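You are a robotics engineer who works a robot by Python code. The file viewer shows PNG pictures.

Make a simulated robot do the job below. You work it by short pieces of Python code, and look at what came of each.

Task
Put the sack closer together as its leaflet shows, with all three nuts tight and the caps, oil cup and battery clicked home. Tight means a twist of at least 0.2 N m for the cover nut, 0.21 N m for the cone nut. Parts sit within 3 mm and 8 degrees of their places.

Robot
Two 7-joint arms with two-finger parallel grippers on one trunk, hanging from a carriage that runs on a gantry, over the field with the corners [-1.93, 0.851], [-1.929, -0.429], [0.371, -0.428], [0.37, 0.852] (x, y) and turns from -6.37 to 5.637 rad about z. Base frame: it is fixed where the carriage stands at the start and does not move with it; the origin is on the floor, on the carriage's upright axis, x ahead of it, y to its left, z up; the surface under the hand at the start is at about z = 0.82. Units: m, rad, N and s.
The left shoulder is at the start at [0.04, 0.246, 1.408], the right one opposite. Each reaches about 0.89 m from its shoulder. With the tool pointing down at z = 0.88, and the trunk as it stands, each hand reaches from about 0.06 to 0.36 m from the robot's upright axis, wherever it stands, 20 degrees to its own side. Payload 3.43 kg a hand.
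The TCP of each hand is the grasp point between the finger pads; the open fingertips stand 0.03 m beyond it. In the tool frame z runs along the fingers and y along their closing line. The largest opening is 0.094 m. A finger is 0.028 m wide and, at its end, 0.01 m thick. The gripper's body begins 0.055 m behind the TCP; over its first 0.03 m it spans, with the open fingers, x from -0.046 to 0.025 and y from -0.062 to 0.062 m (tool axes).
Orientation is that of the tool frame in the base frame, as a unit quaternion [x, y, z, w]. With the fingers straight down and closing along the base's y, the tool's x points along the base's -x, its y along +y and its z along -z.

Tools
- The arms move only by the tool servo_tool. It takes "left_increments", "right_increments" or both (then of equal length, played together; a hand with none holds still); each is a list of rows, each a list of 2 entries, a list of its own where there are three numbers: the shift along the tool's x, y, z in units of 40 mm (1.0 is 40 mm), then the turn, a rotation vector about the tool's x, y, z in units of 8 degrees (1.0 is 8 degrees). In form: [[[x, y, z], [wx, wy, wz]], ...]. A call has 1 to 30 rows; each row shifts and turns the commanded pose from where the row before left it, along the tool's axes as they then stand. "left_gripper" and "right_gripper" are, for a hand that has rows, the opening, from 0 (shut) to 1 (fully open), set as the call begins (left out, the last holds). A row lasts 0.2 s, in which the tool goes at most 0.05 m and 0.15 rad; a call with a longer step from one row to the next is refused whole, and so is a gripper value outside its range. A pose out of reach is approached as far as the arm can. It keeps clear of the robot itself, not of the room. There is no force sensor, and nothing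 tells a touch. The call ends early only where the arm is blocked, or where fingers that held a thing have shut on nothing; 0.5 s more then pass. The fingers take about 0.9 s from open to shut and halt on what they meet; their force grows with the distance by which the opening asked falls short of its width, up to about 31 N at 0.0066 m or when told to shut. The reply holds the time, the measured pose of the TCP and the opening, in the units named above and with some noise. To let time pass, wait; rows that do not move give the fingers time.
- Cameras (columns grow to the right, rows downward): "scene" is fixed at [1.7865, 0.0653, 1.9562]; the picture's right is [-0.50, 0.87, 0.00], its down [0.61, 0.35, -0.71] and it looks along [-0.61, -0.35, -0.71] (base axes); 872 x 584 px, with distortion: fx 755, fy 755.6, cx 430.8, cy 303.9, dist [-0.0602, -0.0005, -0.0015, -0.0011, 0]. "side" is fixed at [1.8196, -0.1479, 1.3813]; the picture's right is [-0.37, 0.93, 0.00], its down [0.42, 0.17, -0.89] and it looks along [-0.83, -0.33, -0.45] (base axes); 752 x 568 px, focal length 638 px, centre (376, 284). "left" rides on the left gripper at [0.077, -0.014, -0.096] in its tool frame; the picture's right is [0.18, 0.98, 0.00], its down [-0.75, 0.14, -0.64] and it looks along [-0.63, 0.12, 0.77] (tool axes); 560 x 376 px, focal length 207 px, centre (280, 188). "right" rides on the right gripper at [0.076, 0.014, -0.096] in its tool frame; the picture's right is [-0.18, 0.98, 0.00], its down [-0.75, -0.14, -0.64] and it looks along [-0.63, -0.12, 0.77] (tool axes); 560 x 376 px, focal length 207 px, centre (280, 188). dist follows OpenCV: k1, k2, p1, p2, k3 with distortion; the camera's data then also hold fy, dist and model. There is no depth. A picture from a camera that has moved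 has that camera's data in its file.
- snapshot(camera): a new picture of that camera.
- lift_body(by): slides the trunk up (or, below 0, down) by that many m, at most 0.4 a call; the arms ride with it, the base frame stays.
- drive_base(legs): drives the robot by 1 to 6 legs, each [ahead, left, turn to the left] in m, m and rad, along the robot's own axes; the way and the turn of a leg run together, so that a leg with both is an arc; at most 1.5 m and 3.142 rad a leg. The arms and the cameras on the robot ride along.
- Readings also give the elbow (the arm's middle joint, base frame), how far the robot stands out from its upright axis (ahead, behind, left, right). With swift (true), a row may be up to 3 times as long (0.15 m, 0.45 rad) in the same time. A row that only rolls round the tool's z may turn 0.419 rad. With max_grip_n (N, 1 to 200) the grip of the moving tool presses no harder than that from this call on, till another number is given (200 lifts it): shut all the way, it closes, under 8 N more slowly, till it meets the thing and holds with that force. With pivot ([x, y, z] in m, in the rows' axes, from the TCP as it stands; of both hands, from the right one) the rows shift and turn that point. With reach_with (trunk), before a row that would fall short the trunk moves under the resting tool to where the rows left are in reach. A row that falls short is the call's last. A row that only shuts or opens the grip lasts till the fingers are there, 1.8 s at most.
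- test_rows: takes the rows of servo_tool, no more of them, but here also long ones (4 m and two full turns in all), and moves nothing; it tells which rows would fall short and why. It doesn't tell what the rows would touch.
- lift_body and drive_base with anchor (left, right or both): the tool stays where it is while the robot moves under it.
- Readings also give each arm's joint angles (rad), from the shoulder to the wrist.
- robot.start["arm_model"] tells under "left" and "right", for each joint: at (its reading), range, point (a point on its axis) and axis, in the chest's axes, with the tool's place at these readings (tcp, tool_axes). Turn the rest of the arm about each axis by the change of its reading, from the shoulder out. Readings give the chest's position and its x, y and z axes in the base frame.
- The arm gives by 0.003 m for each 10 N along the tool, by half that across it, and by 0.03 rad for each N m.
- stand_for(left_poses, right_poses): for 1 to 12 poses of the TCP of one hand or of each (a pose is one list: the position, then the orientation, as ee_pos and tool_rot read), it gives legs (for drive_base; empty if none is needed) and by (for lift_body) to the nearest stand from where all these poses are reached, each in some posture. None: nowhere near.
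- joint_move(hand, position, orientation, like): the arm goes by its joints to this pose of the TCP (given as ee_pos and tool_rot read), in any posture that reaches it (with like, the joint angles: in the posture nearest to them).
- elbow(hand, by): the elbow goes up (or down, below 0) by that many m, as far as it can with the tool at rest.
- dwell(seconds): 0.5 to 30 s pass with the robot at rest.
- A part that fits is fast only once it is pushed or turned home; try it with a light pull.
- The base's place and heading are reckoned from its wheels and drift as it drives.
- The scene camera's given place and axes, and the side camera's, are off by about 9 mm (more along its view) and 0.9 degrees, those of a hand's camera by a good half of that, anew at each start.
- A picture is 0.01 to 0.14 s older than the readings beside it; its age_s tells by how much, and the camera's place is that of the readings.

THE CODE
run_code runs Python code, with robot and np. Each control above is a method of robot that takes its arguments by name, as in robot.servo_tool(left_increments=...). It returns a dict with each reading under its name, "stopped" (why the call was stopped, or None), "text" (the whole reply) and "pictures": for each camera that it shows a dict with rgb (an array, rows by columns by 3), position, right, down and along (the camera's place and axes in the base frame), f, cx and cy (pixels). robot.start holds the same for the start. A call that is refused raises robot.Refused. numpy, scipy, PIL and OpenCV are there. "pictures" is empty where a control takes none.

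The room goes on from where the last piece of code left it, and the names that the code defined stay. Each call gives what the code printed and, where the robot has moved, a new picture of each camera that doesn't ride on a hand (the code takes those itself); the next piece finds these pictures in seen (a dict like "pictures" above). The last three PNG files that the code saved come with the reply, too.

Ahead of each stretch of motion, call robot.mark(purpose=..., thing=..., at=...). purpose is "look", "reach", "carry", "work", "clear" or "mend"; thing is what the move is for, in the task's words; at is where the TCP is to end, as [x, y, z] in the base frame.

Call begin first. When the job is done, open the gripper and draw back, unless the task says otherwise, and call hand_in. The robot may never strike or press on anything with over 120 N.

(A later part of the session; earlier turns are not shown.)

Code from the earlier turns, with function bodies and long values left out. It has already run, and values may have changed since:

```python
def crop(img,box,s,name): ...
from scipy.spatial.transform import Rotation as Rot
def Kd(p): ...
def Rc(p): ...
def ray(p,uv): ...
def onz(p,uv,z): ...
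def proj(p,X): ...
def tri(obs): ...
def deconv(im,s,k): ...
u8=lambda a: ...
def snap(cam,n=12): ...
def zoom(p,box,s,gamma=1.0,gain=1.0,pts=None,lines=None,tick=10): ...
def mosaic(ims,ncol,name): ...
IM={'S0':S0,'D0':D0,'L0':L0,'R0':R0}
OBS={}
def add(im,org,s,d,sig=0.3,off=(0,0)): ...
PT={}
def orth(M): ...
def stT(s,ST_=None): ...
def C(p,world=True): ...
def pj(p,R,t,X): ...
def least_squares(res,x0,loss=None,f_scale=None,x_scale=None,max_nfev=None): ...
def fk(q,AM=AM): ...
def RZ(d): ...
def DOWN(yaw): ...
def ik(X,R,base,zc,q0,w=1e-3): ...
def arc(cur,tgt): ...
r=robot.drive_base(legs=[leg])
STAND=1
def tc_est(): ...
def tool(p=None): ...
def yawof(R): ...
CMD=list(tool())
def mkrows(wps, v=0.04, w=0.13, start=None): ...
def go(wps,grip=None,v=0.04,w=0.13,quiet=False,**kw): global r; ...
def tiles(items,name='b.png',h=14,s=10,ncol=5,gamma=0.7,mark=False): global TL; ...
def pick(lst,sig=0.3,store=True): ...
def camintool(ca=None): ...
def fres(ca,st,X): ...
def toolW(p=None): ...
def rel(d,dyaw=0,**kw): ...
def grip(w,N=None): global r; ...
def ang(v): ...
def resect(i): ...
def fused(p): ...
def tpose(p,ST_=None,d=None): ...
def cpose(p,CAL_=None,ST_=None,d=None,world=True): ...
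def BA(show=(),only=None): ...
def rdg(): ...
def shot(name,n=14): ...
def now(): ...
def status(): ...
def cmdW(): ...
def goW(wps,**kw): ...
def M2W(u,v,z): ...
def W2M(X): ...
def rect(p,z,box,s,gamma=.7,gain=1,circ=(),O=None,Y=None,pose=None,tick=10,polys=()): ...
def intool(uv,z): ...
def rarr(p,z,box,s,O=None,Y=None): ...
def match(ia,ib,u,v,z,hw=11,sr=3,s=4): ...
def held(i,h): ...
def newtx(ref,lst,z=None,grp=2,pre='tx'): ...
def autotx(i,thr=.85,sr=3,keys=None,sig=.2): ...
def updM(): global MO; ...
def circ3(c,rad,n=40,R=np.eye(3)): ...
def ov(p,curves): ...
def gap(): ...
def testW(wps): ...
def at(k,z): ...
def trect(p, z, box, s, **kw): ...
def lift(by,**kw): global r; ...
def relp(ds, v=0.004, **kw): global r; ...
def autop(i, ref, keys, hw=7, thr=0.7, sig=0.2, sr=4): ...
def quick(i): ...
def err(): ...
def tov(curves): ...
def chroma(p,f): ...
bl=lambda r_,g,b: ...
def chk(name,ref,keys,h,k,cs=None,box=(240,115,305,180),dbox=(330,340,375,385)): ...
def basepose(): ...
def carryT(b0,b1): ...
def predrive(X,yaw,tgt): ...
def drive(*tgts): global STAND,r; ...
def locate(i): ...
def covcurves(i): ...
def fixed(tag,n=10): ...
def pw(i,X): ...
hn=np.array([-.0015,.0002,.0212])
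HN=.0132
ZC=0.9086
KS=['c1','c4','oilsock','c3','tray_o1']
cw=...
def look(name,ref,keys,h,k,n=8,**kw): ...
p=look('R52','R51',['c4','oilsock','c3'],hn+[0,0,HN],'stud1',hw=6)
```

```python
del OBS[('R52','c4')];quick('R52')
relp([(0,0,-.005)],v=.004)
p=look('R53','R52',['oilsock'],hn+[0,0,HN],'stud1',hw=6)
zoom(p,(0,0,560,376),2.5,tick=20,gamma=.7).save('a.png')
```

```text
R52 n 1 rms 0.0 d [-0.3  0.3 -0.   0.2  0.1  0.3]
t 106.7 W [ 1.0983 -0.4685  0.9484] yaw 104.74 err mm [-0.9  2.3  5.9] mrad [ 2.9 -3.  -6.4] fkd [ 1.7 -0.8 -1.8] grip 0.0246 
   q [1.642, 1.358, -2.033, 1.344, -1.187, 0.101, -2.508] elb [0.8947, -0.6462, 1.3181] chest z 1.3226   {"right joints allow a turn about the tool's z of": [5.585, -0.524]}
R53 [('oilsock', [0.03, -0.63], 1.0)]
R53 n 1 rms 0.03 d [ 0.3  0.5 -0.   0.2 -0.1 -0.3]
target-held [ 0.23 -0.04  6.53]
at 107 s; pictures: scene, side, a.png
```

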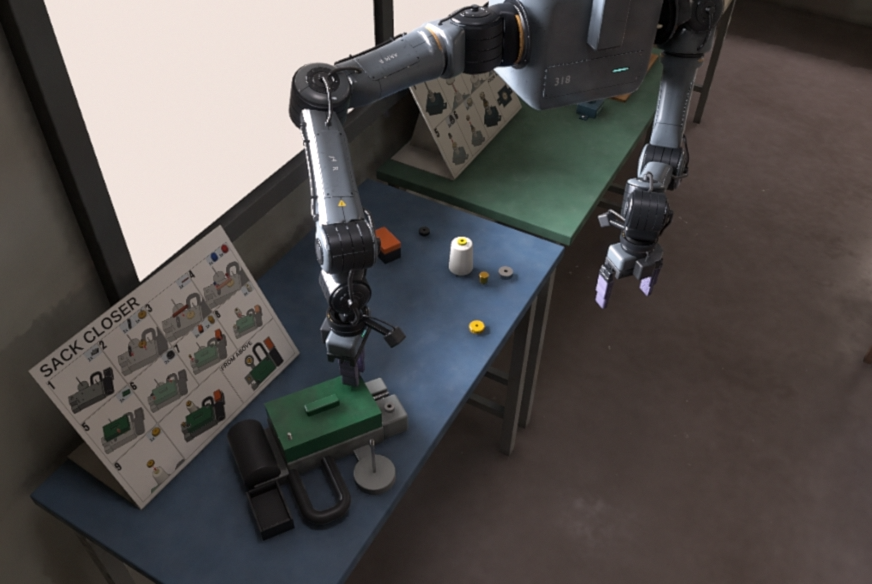

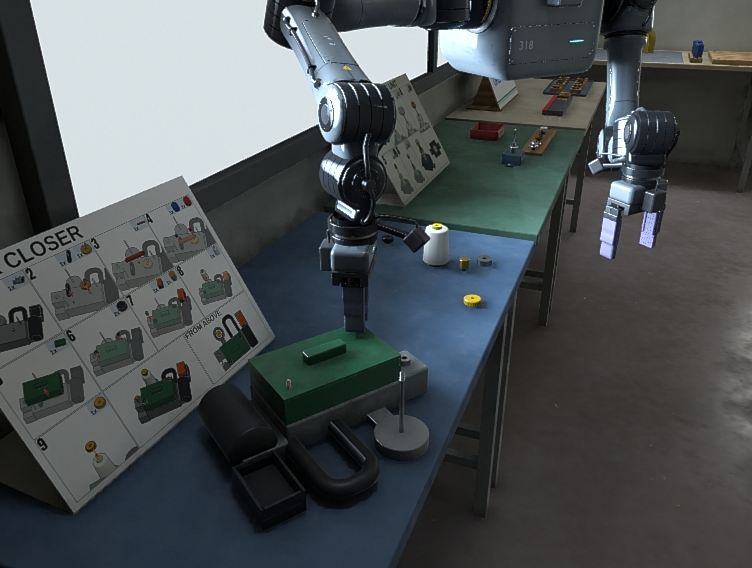

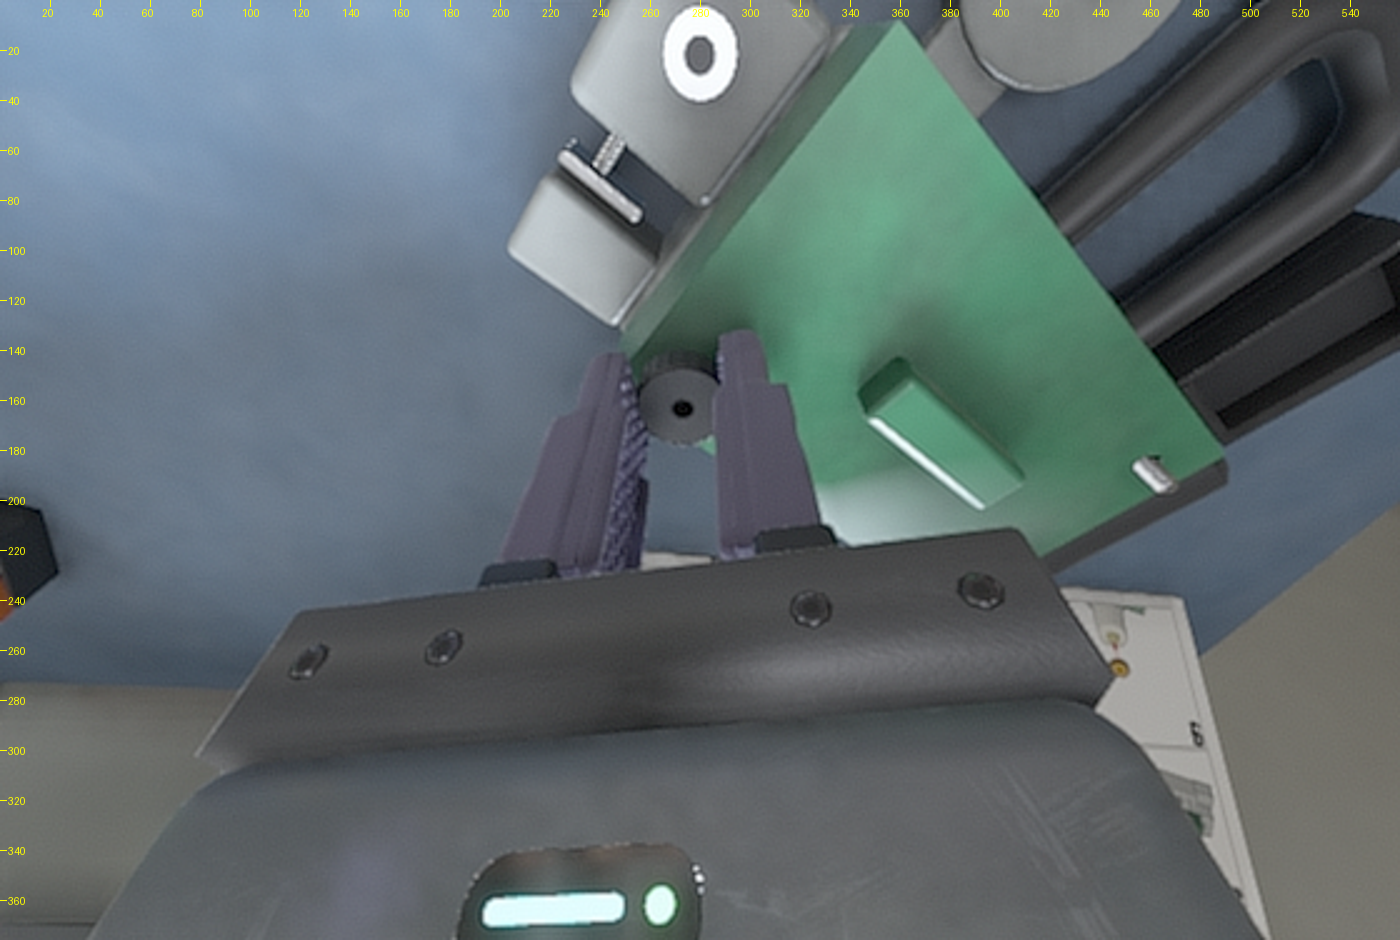

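```python
def screw(deg,dz,h,w=0.145,dxy=(0,0),**kw):
    global r
    n=max(1,int(np.ceil(np.radians(abs(deg))/w)));hp=np.array([h[0],h[1],0]);pp,RR=CMD;c=pp+RR@hp;rows=[];R00=RR
    for i in range(1,n+1):
        Rq=RZ(-deg*i/n)@R00;q=c+np.array([dxy[0],dxy[1],dz])*i/n-Rq@hp
        rows.append([(RR.T@(q-pp)/.04).tolist(),(Rot.from_matrix(RR.T@Rq).as_rotvec()/np.radians(8)).tolist()]);pp,RR=q,Rq
    t=robot.test_rows(right_increments=rows)['text']
    if not t.startswith('every row'): raise RuntimeError(t)
    if 'grip' in kw: kw['right_gripper']=float(kw.pop('grip')/.094)
    r=robot.servo_tool(right_increments=rows,**kw);CMD[0],CMD[1]=pp,RR;status()
robot.mark(purpose='work',thing='cover nut',at=at('stud1',.943).tolist())
screw(150,-.001,hn)
p=shot('R54');zoom(p,(0,0,560,376),2.5,tick=20,gamma=.7).save('a.png')
mosaic([trect(IM[i],.0212,(-18,-22,18,18),18,circ=[(-.2,1.5,12.7)],tick=2,gamma=.5) for i in('R53','R54')],2,'b.png')
```

```text
t 110.9 W [ 1.1007 -0.4705  0.9476] yaw 315.32 err mm [-0.2  2.6  6.1] mrad [3.9 5.2 3.8] fkd [ 1.4 -0.9 -1.1] grip 0.0245 
   q [1.445, 1.365, -1.78, 1.309, -1.243, 0.065, 0.056] elb [0.8937, -0.6466, 1.3042] chest z 1.3224   {"right joints allow a turn about the tool's z of": [2.967, -3.142]}
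at 111 s; pictures: scene, side, a.png, b.png
```

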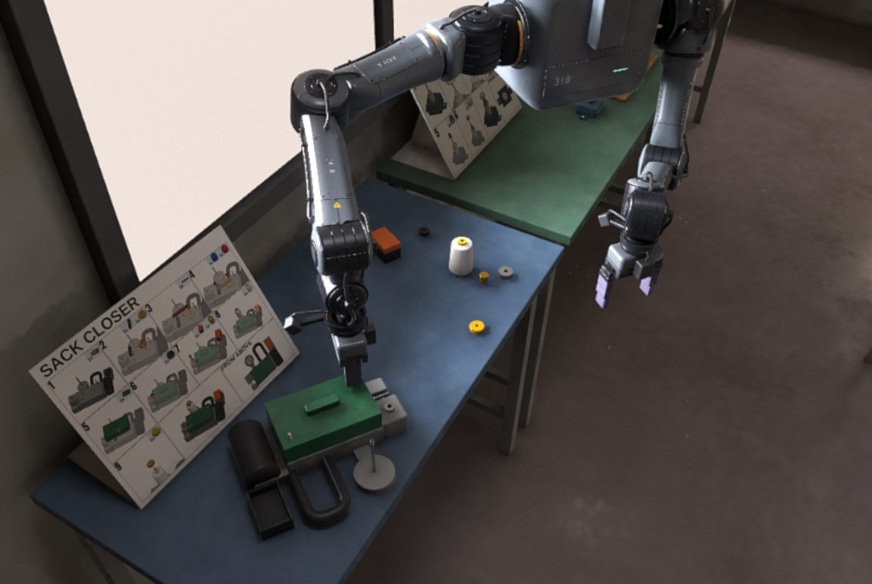

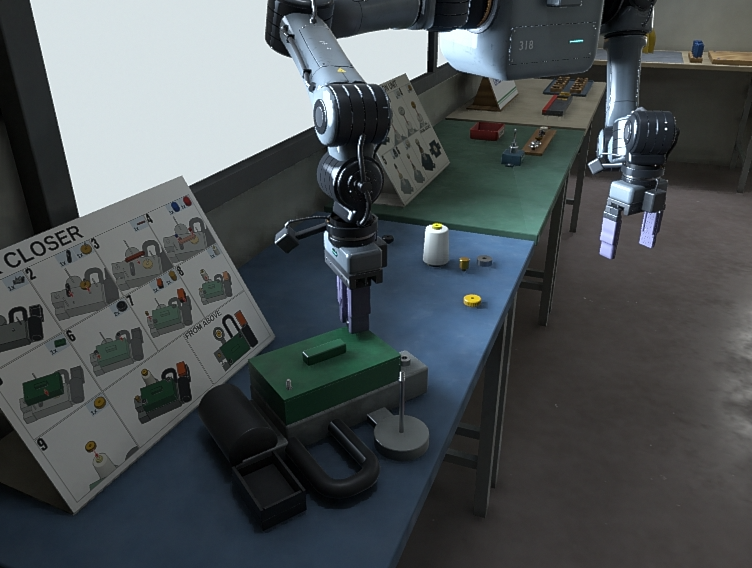

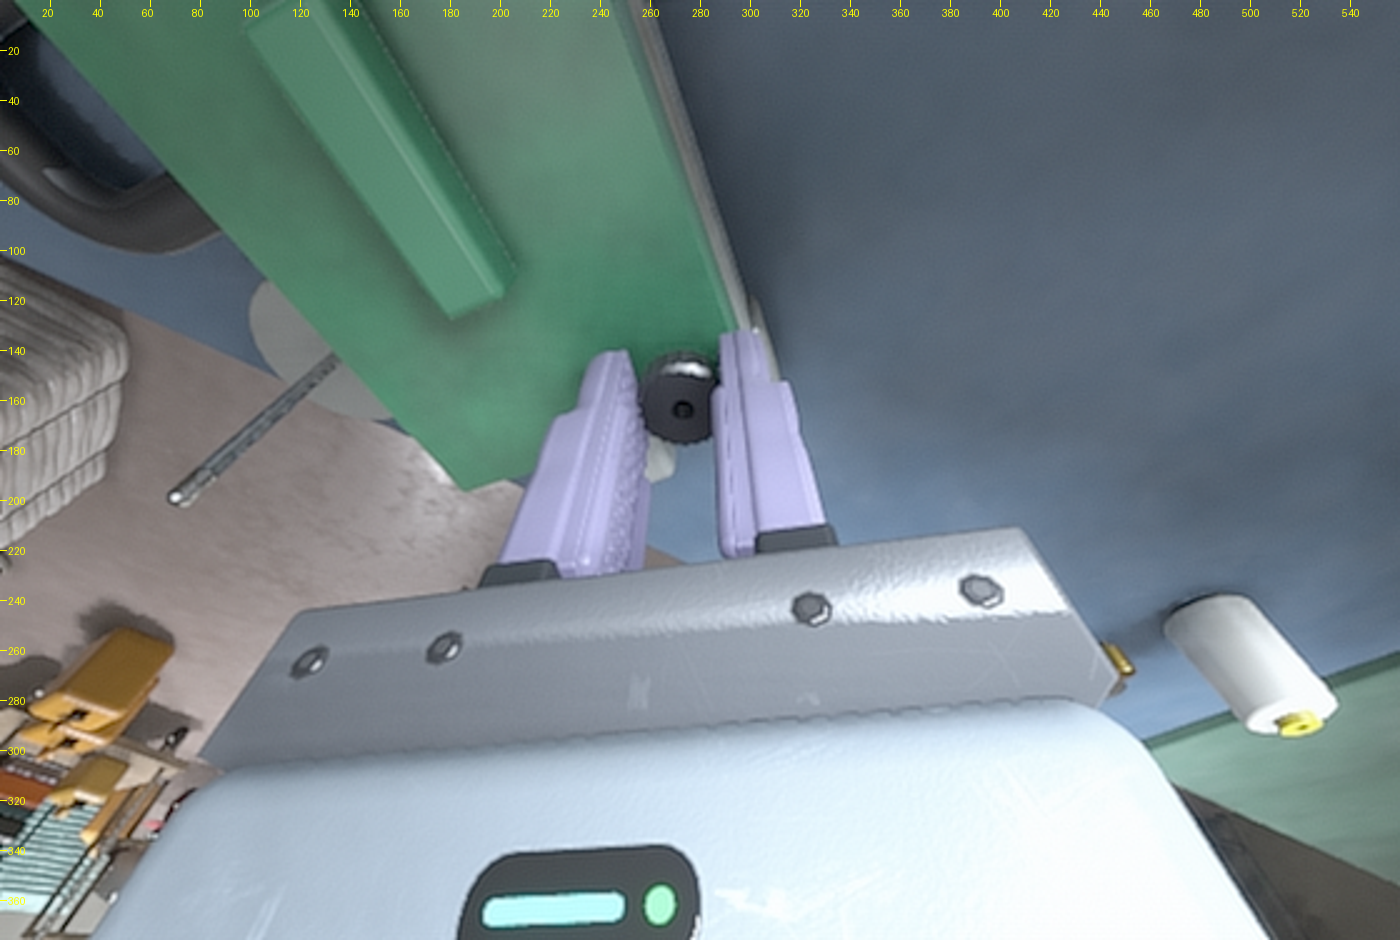

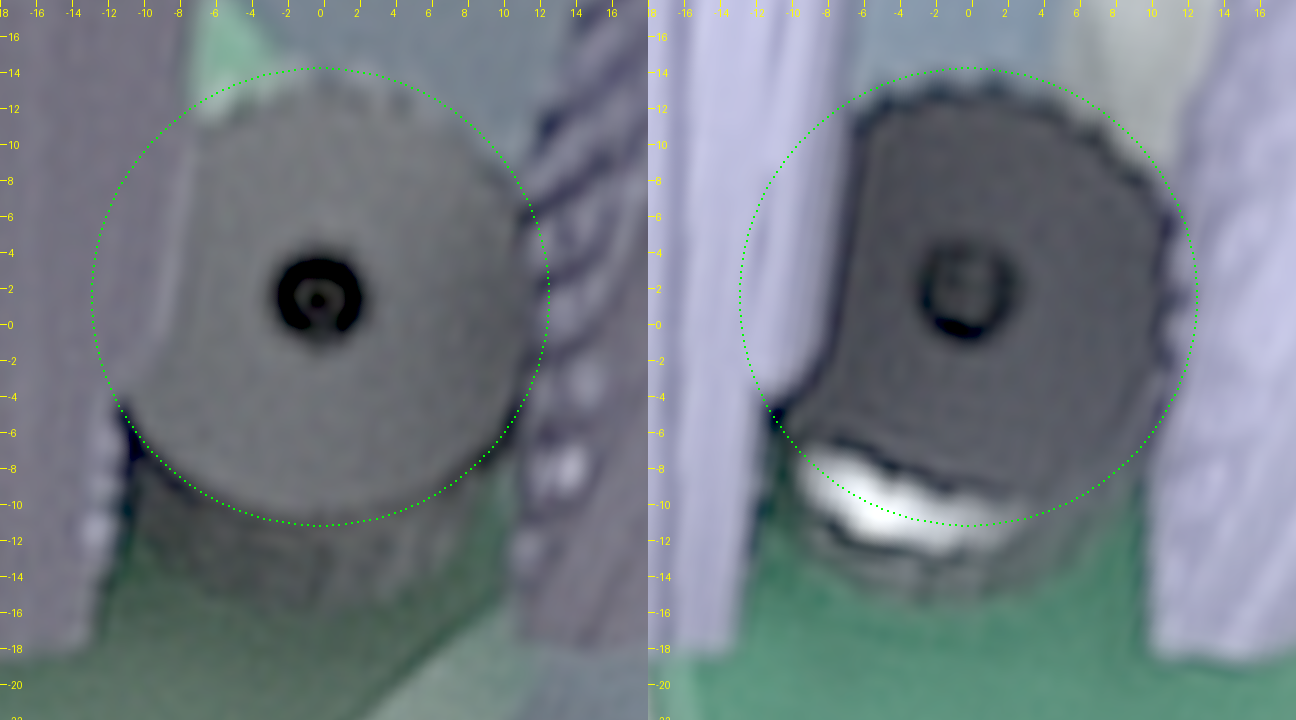

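```python
screw(110,-.0005,hn)
p=shot('R55',8)
screw(52,-.0003,hn)
p=shot('R56');zoom(p,(0,0,560,376),2.5,tick=20,gamma=.7).save('a.png')
mosaic([trect(IM[i],.0212,(-18,-22,18,18),14,circ=[(-.2,1.5,12.7)],tick=2,gamma=.5) for i in('R54','R55','R56')],3,'b.png')
fixed('x',8);zoom(IM['Dx'],(330,295,385,345),14,.5).save('c.png')
```

```text
t 114.0 W [ 1.0974 -0.4709  0.9468] yaw 204.98 err mm [-1.1  2.   5.8] mrad [ 2.4  1.4 -2.2] fkd [ 0.9 -1.6  0.8] grip 0.0245 
   q [1.293, 1.374, -1.595, 1.312, -1.269, 0.024, 1.967] elb [0.8939, -0.6485, 1.2993] chest z 1.3255   {"right joints allow a turn about the tool's z of": [1.047, -5.061]}
t 115.7 W [ 1.0971 -0.4693  0.9468] yaw 153.04 err mm [-1.2  2.4  6.1] mrad [ 2.8  1.3 -1.1] fkd [0.3 0.4 0.3] grip 0.0245 
   q [1.295, 1.37, -1.597, 1.314, -1.269, 0.024, 2.878] elb [0.8919, -0.6486, 1.2977] chest z 1.3254   {"right joints allow a turn about the tool's z of": [0.0, -5.934]}
at 116 s; pictures: scene, side, a.png, b.png, c.png
```

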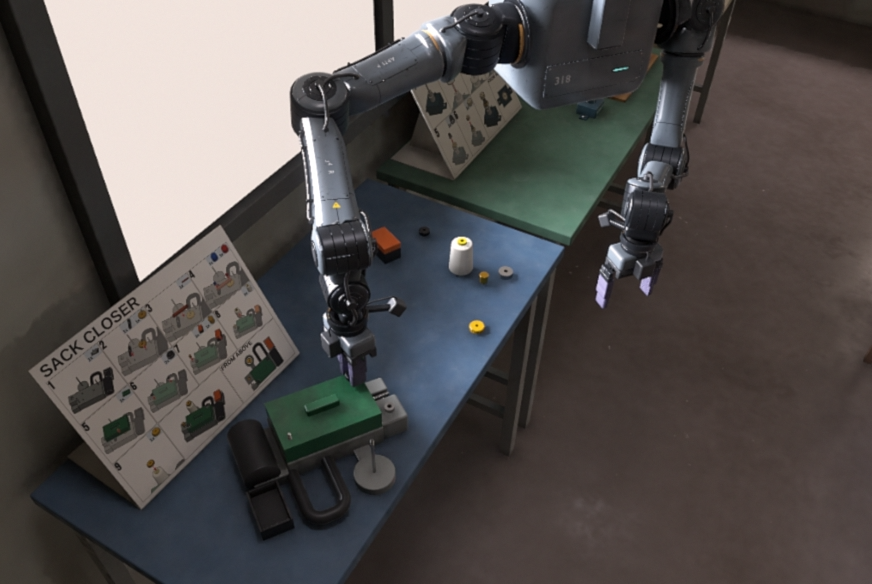

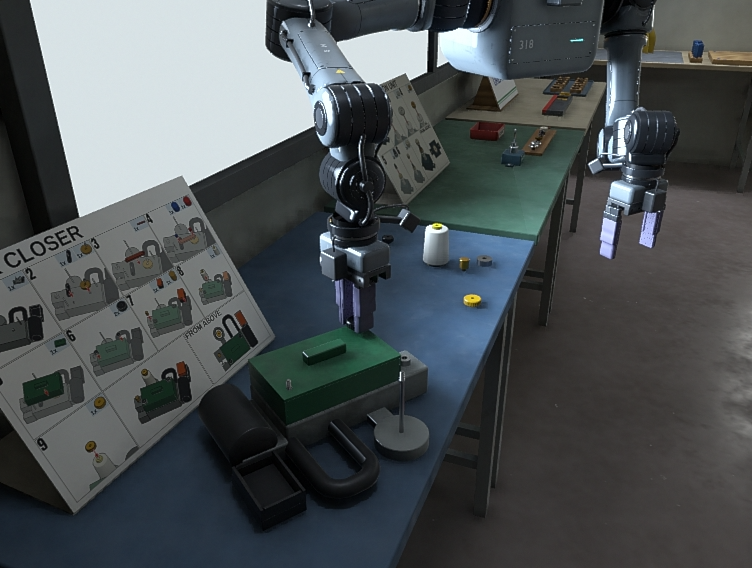

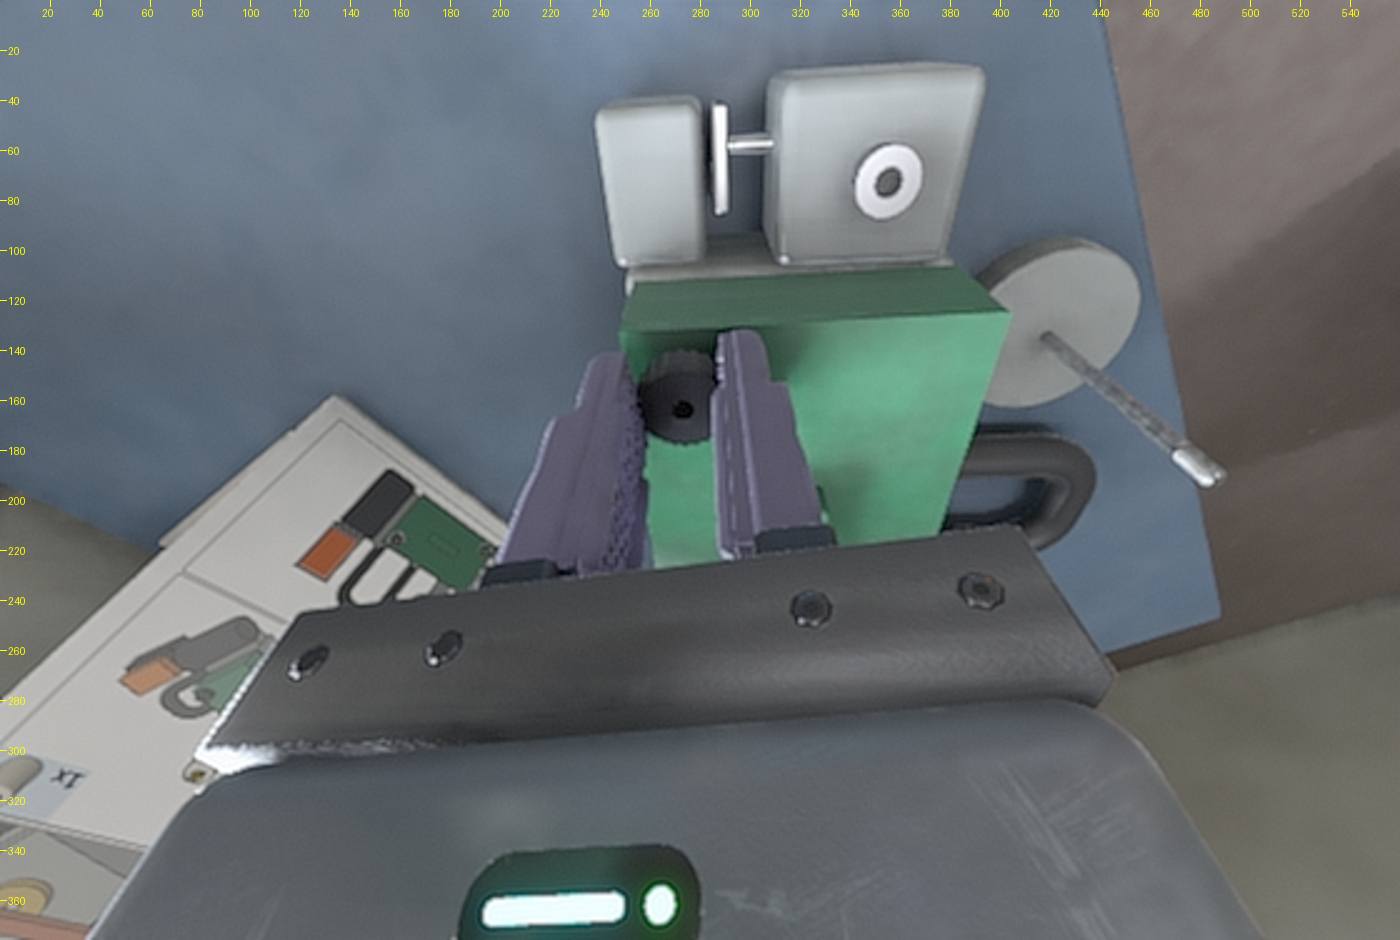

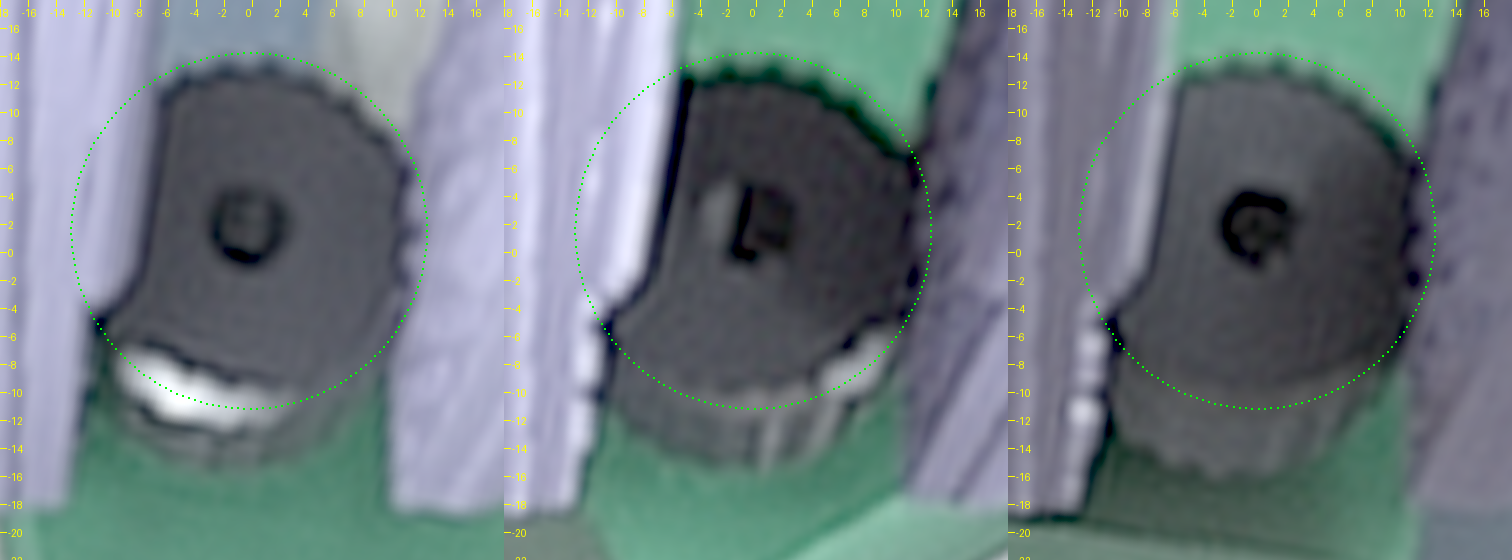

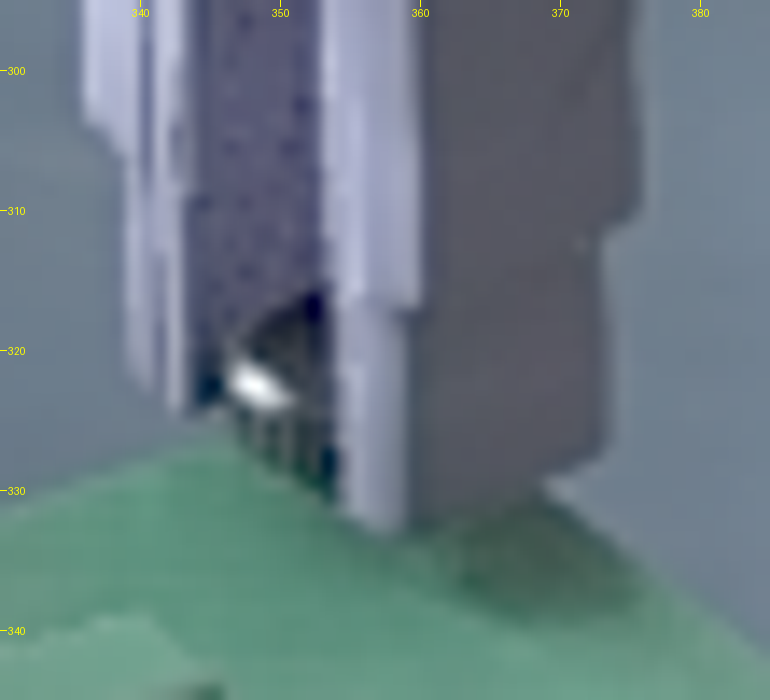

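```python
def roll(deg,pre=None,post=None,w=0.40,**kw):
    # pure roll, clockwise from above is positive; optional small shifts before and after
    global r
    A,b=stT(STAND);rows=[];pp,RR=CMD
    def sh(d):
        nonlocal pp
        d=A.T@np.array(d,float);rows.append([(RR.T@d/.04).tolist(),[0,0,0]]);pp=pp+d
    if pre is not None: sh(pre)
    T=np.radians(abs(deg))/w;n=1 if T<.5 else int(np.ceil(T+1));wt=np.ones(n)
    if n>1: wt[0]=wt[-1]=.5
    for a in wt/wt.sum()*deg: rows.append([[0,0,0],[0,0,float(a/8)]])
    RR=RR@RZ(deg)
    if post is not None: sh(post)
    t=robot.test_rows(right_increments=rows)['text']
    if not t.startswith('every row'): raise RuntimeError(t)
    if 'grip' in kw: kw['right_gripper']=float(kw.pop('grip')/.094)
    r=robot.servo_tool(right_increments=rows,**kw);CMD[0],CMD[1]=pp,RR;status()
sh=cmdW()[1]@np.array([-.0018,.0002,0]);sh[2]=0
relp([(0,0,.004)],grip=0.038,v=.01)
roll(-322,post=sh)
p=shot('R57');autop('R57','R53',['oilsock'],hw=6);quick('R57')
trect(p,.0212,(-22,-22,22,22),16,circ=[(0,0,12.7),(0,0,3)],tick=2,gamma=.5).save('b.png')
```

```text
t 116.3 W [ 1.0983 -0.4701  0.9469] yaw 152.98 err mm [-0.   1.6  2.2] mrad [-2.4 -1.6 -2.2] fkd [-0.   0.2 -0.4] grip 0.0381 
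   q [1.295, 1.368, -1.597, 1.312, -1.271, 0.017, 2.878] elb [0.8918, -0.6461, 1.2959] chest z 1.3252   {"right joints allow a turn about the tool's z of": [0.0, -5.934]}
t 120.2 W [ 1.1    -0.4698  0.9471] yaw 115.00 err mm [-0.1  2.5  2.4] mrad [-1.8 -2.9 -1.9] fkd [ 1.4 -0.4 -0.7] grip 0.0381 
   q [1.573, 1.356, -1.958, 1.325, -1.194, 0.089, -2.702] elb [0.8991, -0.6422, 1.3122] chest z 1.3259   {"right joints allow a turn about the tool's z of": [5.76, -0.349]}
R57 [('oilsock', [-0.35, -0.15], 0.99)]
R57 n 1 rms 0.01 d [ 0.3 -0.1  0.  -0.  -0.2 -0.4]
at 120 s; pictures: scene, side, b.png
```

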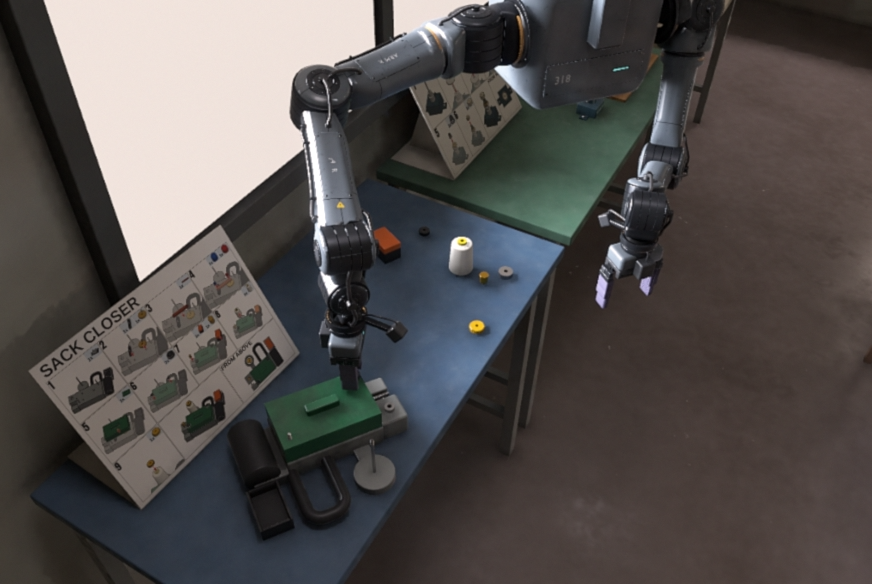

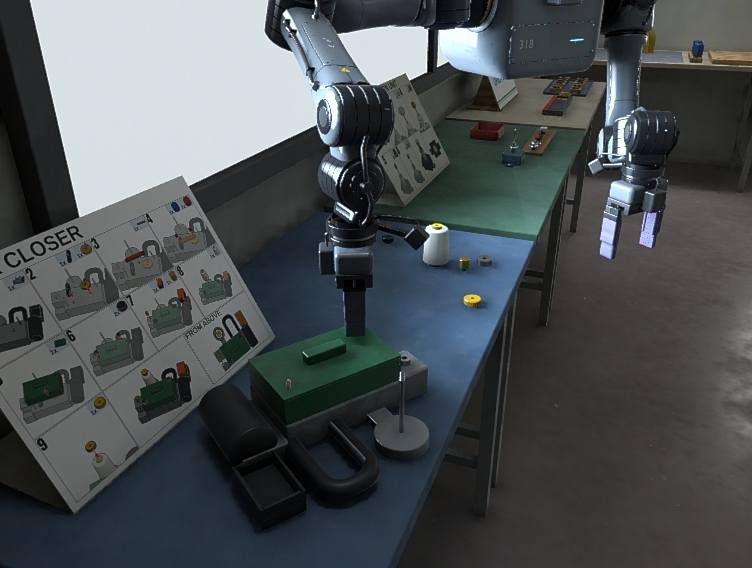

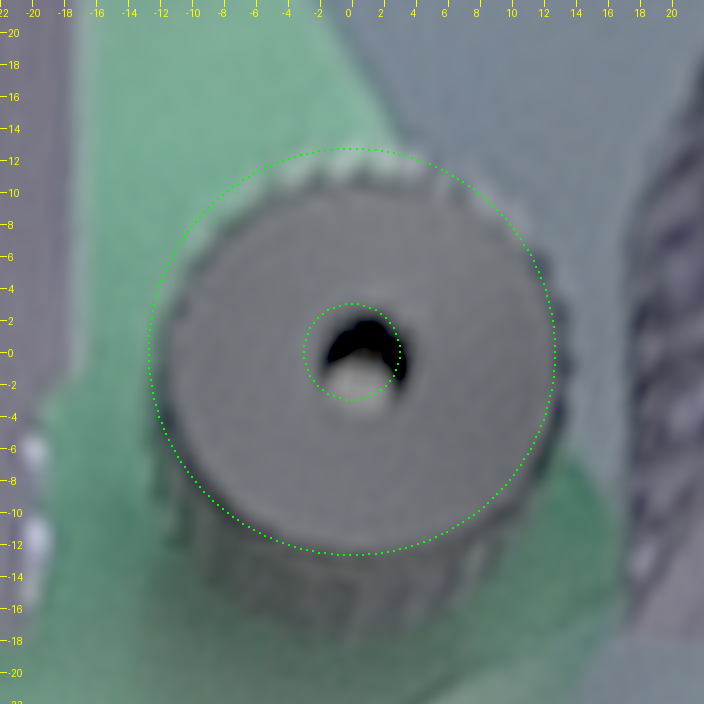

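```python
def tsh(u,v,dz=0):
    d=cmdW()[1]@np.array([-v,-u,0])*1e-3;d[2]=dz;return d
relp([tsh(.7,-.3)],grip=0,v=.01)
def lag():
    p=now();rd=p['rd'];B_=orth(np.array(rd['chest axes']).T)
    f=lambda R:Rot.from_matrix(R@CMD[1].T).as_rotvec()[2]*1e3
    a=np.array([f(tool(p)[1]),f(Rot.from_quat(rd['right_tool_rot']).as_matrix()),f(B_@fk(rd['right_joint angles'])[1])]);print('   lag cam/ee/fk',a.round(1));return a
lag();ims=[trect(shot('x',6),.0212,(-18,-22,18,18),12,tick=2,gamma=.5)]
for k,a in enumerate((90,70,70,45,45)):
    roll(a,pre=(0,0,-.0015 if k==0 else -a/360*.002),w=.3);l=lag();ims.append(trect(shot('x',6),.0212,(-18,-22,18,18),12,tick=2,gamma=.5))
    if l.mean()>6 or r['stopped']: break
mosaic(ims,3,'b.png')
```

```text
t 120.9 W [ 1.099  -0.4705  0.946 ] yaw 114.97 err mm [-0.3  1.8  1.3] mrad [-2.6 -3.6 -2.4] fkd [ 1.4 -0.7  0.7] grip 0.025 
   q [1.573, 1.358, -1.958, 1.328, -1.196, 0.087, -2.7] elb [0.8956, -0.6432, 1.3146] chest z 1.3259   {"right joints allow a turn about the tool's z of": [5.76, -0.349]}
   lag cam/ee/fk [-2.8 -0.8 -3.5]
t 122.9 W [ 1.0984 -0.4697  0.9468] yaw 24.79 err mm [-0.9  2.6  3.6] mrad [ 0.7 -0.2 -5.5] fkd [ 1.1  0.8 -1. ] grip 0.024 
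   q [1.532, 1.363, -1.901, 1.328, -1.21, 0.079, -1.134] elb [0.8938, -0.6419, 1.311] chest z 1.3248   {"right joints allow a turn about the tool's z of": [4.189, -1.92]}
   lag cam/ee/fk [-4.7 -7.  -5. ]
t 124.6 W [ 1.0987 -0.4686  0.9457] yaw 314.93 err mm [-0.6  3.7  2.9] mrad [ 2.   2.1 -3. ] fkd [1.4 0.3 0.6] grip 0.0239 
   q [1.412, 1.365, -1.747, 1.314, -1.241, 0.054, 0.066] elb [0.896, -0.6456, 1.3015] chest z 1.3248   {"right joints allow a turn about the tool's z of": [2.967, -3.142]}
   lag cam/ee/fk [-2.7 -2.4 -3.7]
t 126.4 W [ 1.0993 -0.4685  0.9452] yaw 244.68 err mm [-0.   3.8  2.8] mrad [ 4.4 -0.7 -7.3] fkd [ 1.7  0.3 -0.1] grip 0.0239 
   q [1.384, 1.368, -1.707, 1.312, -1.25, 0.047, 1.286] elb [0.8934, -0.6485, 1.3004] chest z 1.3223   {"right joints allow a turn about the tool's z of": [1.745, -4.363]}
   lag cam/ee/fk [-5.9 -7.5 -8.6]
t 127.7 W [ 1.1002 -0.4691  0.9452] yaw 199.86 err mm [0.9 3.2 3. ] mrad [ 3.2 -3.9 -4.2] fkd [1.1 1.6 0.2] grip 0.0239 
   q [1.309, 1.37, -1.611, 1.311, -1.265, 0.024, 2.059] elb [0.8926, -0.6477, 1.2954] chest z 1.3223   {"right joints allow a turn about the tool's z of": [0.873, -5.061]}
   lag cam/ee/fk [-5.2 -3.3 -4. ]
t 129.0 W [ 1.1004 -0.4702  0.9454] yaw 154.82 err mm [1.1 2.1 3.5] mrad [ 0.  -6.7 -5. ] fkd [ 0.6  1.3 -0.7] grip 0.0239 
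   q [1.297, 1.372, -1.599, 1.312, -1.265, 0.019, 2.845] elb [0.893, -0.6487, 1.2961] chest z 1.3227   {"right joints allow a turn about the tool's z of": [0.175, -5.934]}
   lag cam/ee/fk [-3.6 -5.1 -6.3]
at 129 s; pictures: scene, side, b.png
```

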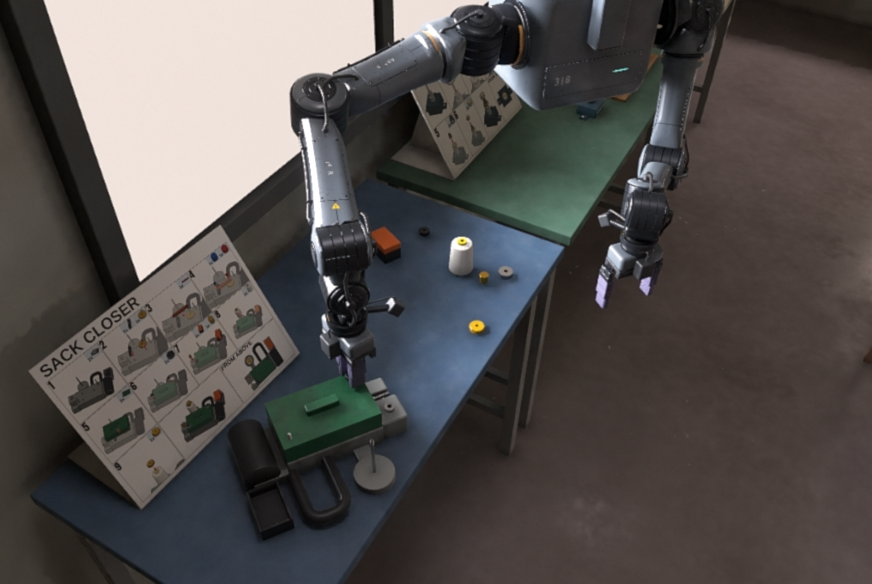

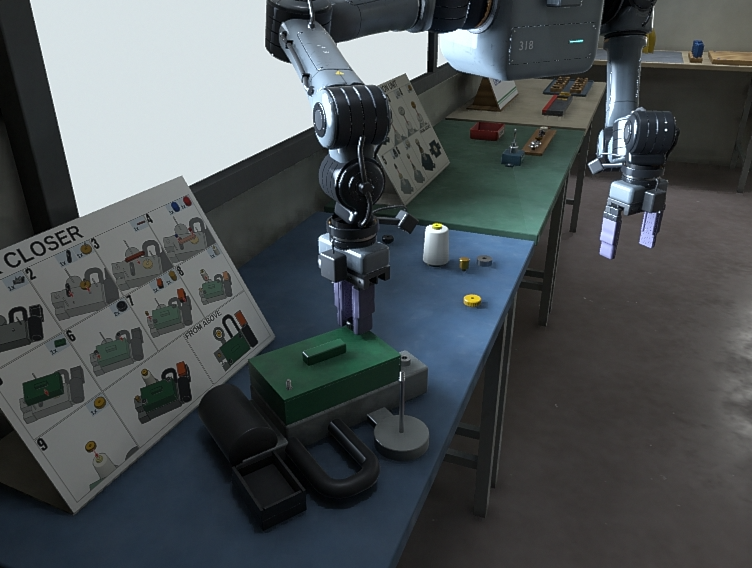

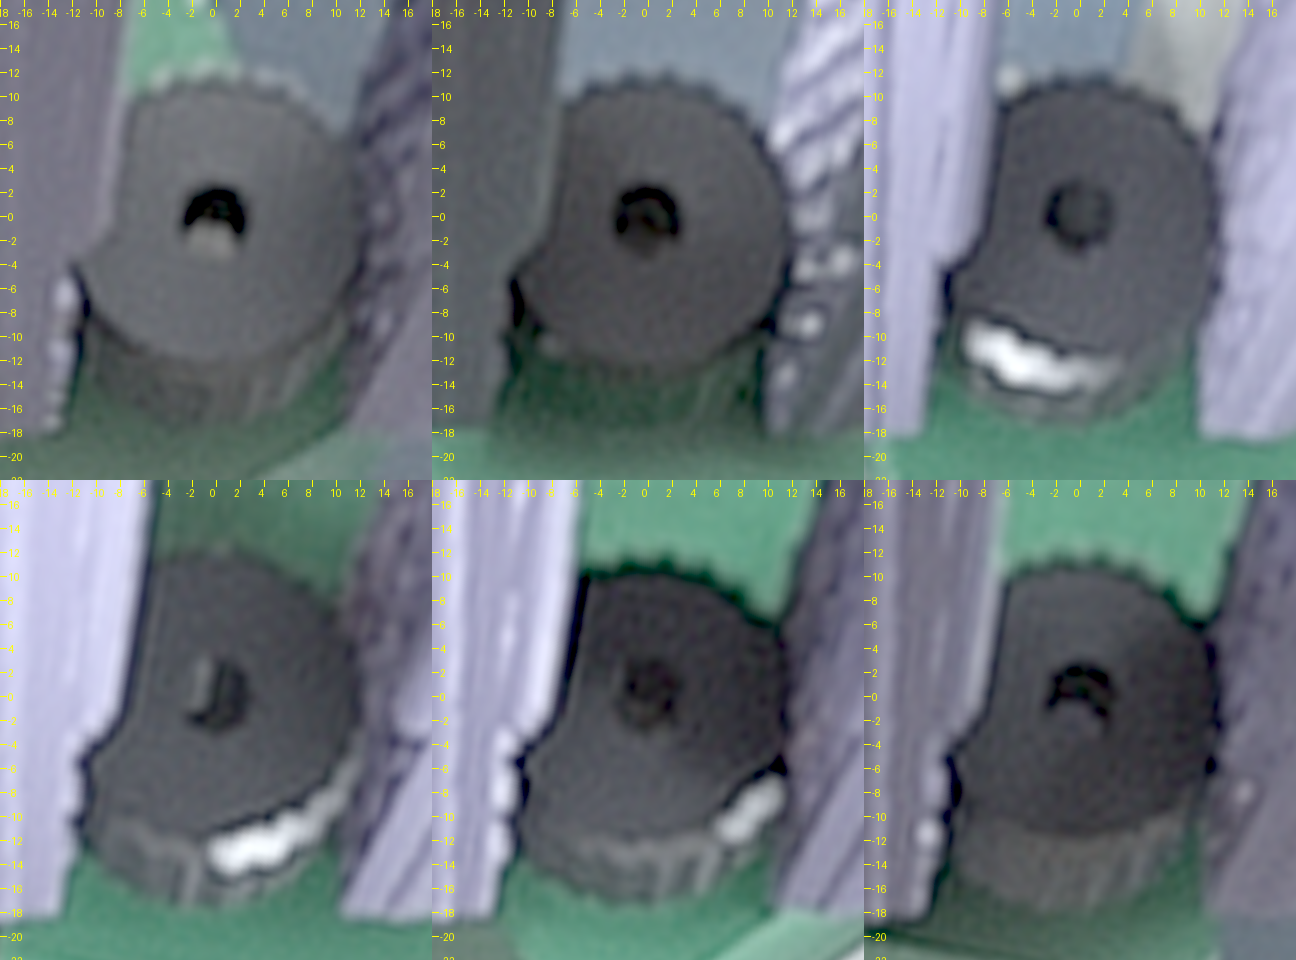

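```python
def nutim(zz=.0212,R_=18): return trect(shot('x',6),zz,(-R_,-R_-4,R_,R_),216/R_,tick=2,gamma=.5)
def regrip(back,op=0.038):
    relp([(0,0,.001)],grip=op,v=.01);roll(-back);grip(0)
def turns(steps,zz=.0212,R_=18,thr=3.5,first=-.001):
    l0=lag().mean();ims=[nutim(zz,R_)];tot=0
    for k,a in enumerate(steps):
        roll(a,pre=(0,0,(first if k==0 else 0)-a/360*.0018),w=.3);l=lag();ims.append(nutim(zz,R_));tot+=a
        if l.mean()>thr or r['stopped']: break
    mosaic(ims,3,'b.png');print('turned',tot)
regrip(322)
turns((80,80,80,80))
```

```text
t 129.8 W [ 1.099  -0.4695  0.9437] yaw 154.80 err mm [-0.3  2.8  0.8] mrad [ 0.7 -5.8 -5.4] fkd [0.5 0.9 0.4] grip 0.0381 
   q [1.293, 1.374, -1.597, 1.318, -1.262, 0.017, 2.848] elb [0.893, -0.6487, 1.2961] chest z 1.3227   {"right joints allow a turn about the tool's z of": [0.175, -5.934]}
t 133.4 W [ 1.0986 -0.4699  0.9454] yaw 117.17 err mm [-0.7  2.4  2.5] mrad [ 2.8 -0.4  1.1] fkd [-0.5 -0.1  1.2] grip 0.0381 
   q [1.621, 1.356, -2.019, 1.335, -1.182, 0.101, -2.731] elb [0.8977, -0.6438, 1.3153] chest z 1.3252   {"right joints allow a turn about the tool's z of": [5.76, -0.349]}
t 134.4 W [ 1.0989 -0.4698  0.9455] yaw 117.09 err mm [-0.4  2.5  2.6] mrad [ 2.8 -0.4 -0.2] fkd [-0.1 -0.1  1.5] grip 0.025 
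   q [1.621, 1.356, -2.018, 1.333, -1.182, 0.103, -2.73] elb [0.8948, -0.6397, 1.3152] chest z 1.3252   {"right joints allow a turn about the tool's z of": [5.76, -0.349]}
   lag cam/ee/fk [ 0.8 -0.7 -0.7]
t 136.2 W [ 1.099  -0.4691  0.9444] yaw 36.97 err mm [-0.3  3.2  2.9] mrad [-1.9 -1.6 -2.4] fkd [ 0.9 -0.2  0.2] grip 0.0243 
   q [1.546, 1.361, -1.918, 1.33, -1.206, 0.077, -1.342] elb [0.8958, -0.6444, 1.3095] chest z 1.3227   {"right joints allow a turn about the tool's z of": [4.363, -1.745]}
   lag cam/ee/fk [-2.6 -2.3 -2.3]
t 137.9 W [ 1.0989 -0.4684  0.9447] yaw 316.66 err mm [-0.4  3.9  3.6] mrad [-5.  -1.1 -7.8] fkd [0.3 0.2 0.4] grip 0.0242 
   q [1.461, 1.361, -1.812, 1.318, -1.229, 0.059, 0.044] elb [0.8935, -0.6442, 1.3061] chest z 1.3243   {"right joints allow a turn about the tool's z of": [2.967, -3.142]}
   lag cam/ee/fk [-7.9 -9.5 -6.3]
t 139.7 W [ 1.0993 -0.469   0.9442] yaw 236.93 err mm [-0.   3.3  3.5] mrad [ 1.1 -2.  -3. ] fkd [-0.1  0.7  0.9] grip 0.0242 
   q [1.323, 1.368, -1.637, 1.311, -1.257, 0.03, 1.415] elb [0.8946, -0.6484, 1.2956] chest z 1.3243   {"right joints allow a turn about the tool's z of": [1.571, -4.538]}
   lag cam/ee/fk [-2.8 -4.1 -2.3]
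t 141.5 W [ 1.0987 -0.4691  0.944 ] yaw 156.94 err mm [-0.6  3.2  3.7] mrad [ 1.  -4.7 -2.9] fkd [0.5 1.7 0.7] grip 0.0242 
   q [1.257, 1.368, -1.555, 1.309, -1.269, 0.012, 2.805] elb [0.8924, -0.6498, 1.296] chest z 1.3246   {"right joints allow a turn about the tool's z of": [0.175, -5.934]}
   lag cam/ee/fk [-2.9 -3.1 -2.7]
turned 320
at 141 s; pictures: scene, side, b.png
```

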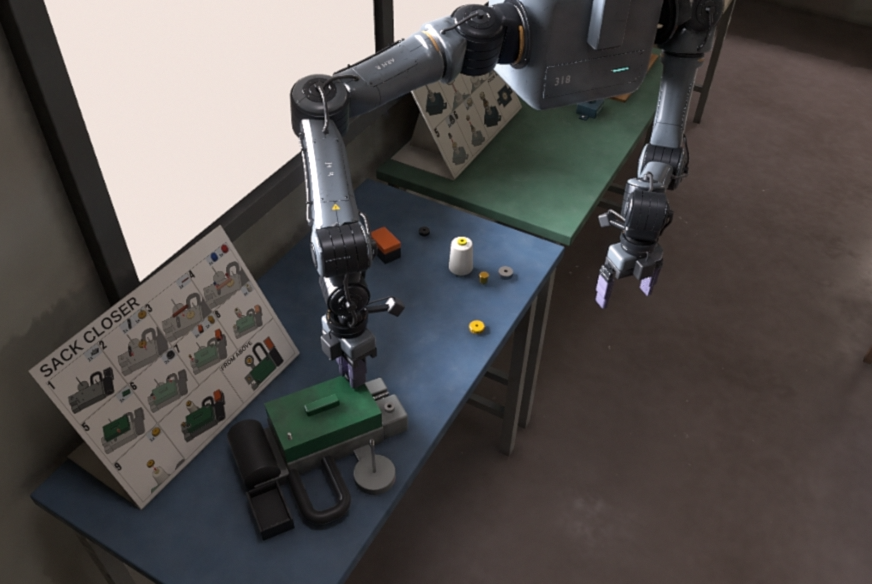

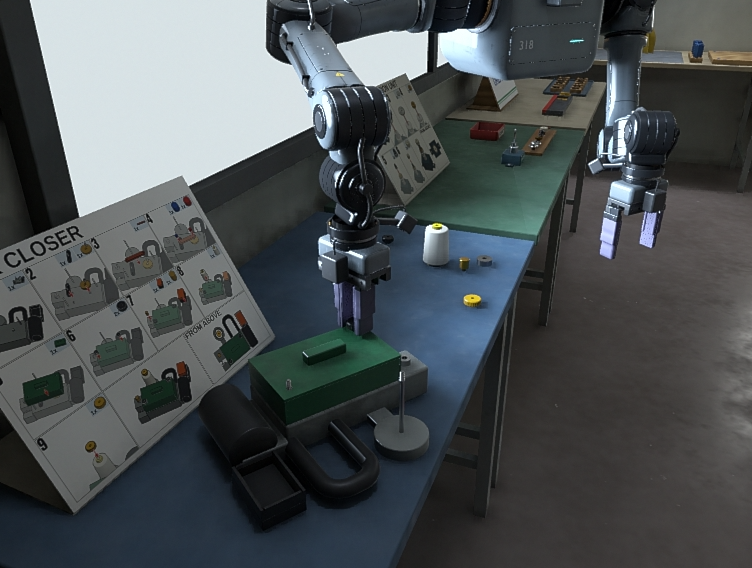

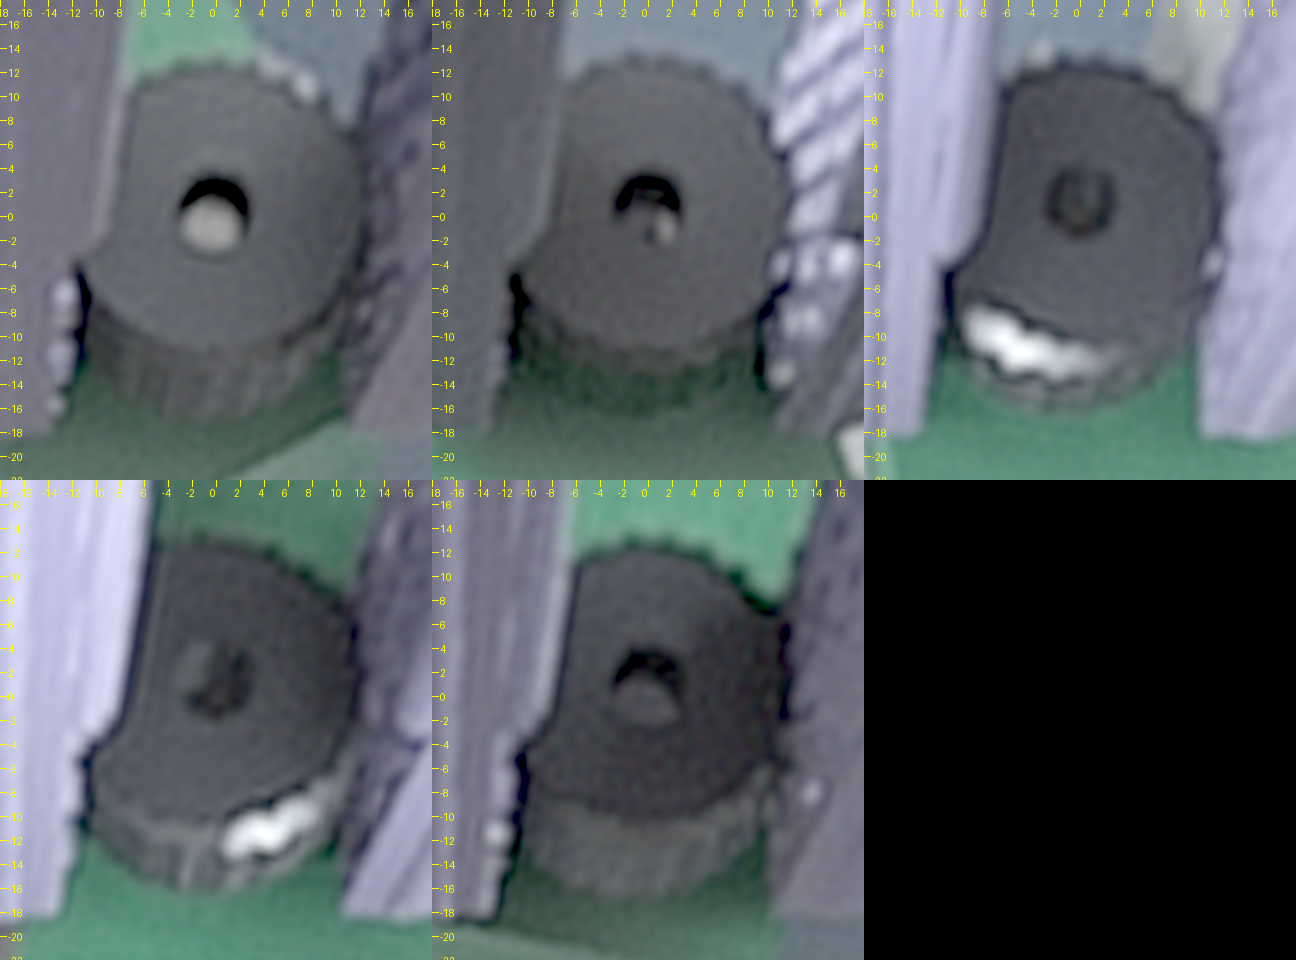

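```python
import inspect
print(status())
```

```text
t 141.5 W [ 1.0987 -0.4691  0.944 ] yaw 156.94 err mm [-0.6  3.2  3.7] mrad [ 1.  -4.7 -2.9] fkd [0.5 1.7 0.7] grip 0.0242 
   q [1.257, 1.368, -1.555, 1.309, -1.269, 0.012, 2.805] elb [0.8924, -0.6498, 1.296] chest z 1.3246   {"right joints allow a turn about the tool's z of": [0.175, -5.934]}
None
at 141 s; pictures: none, as the robot has not moved
```

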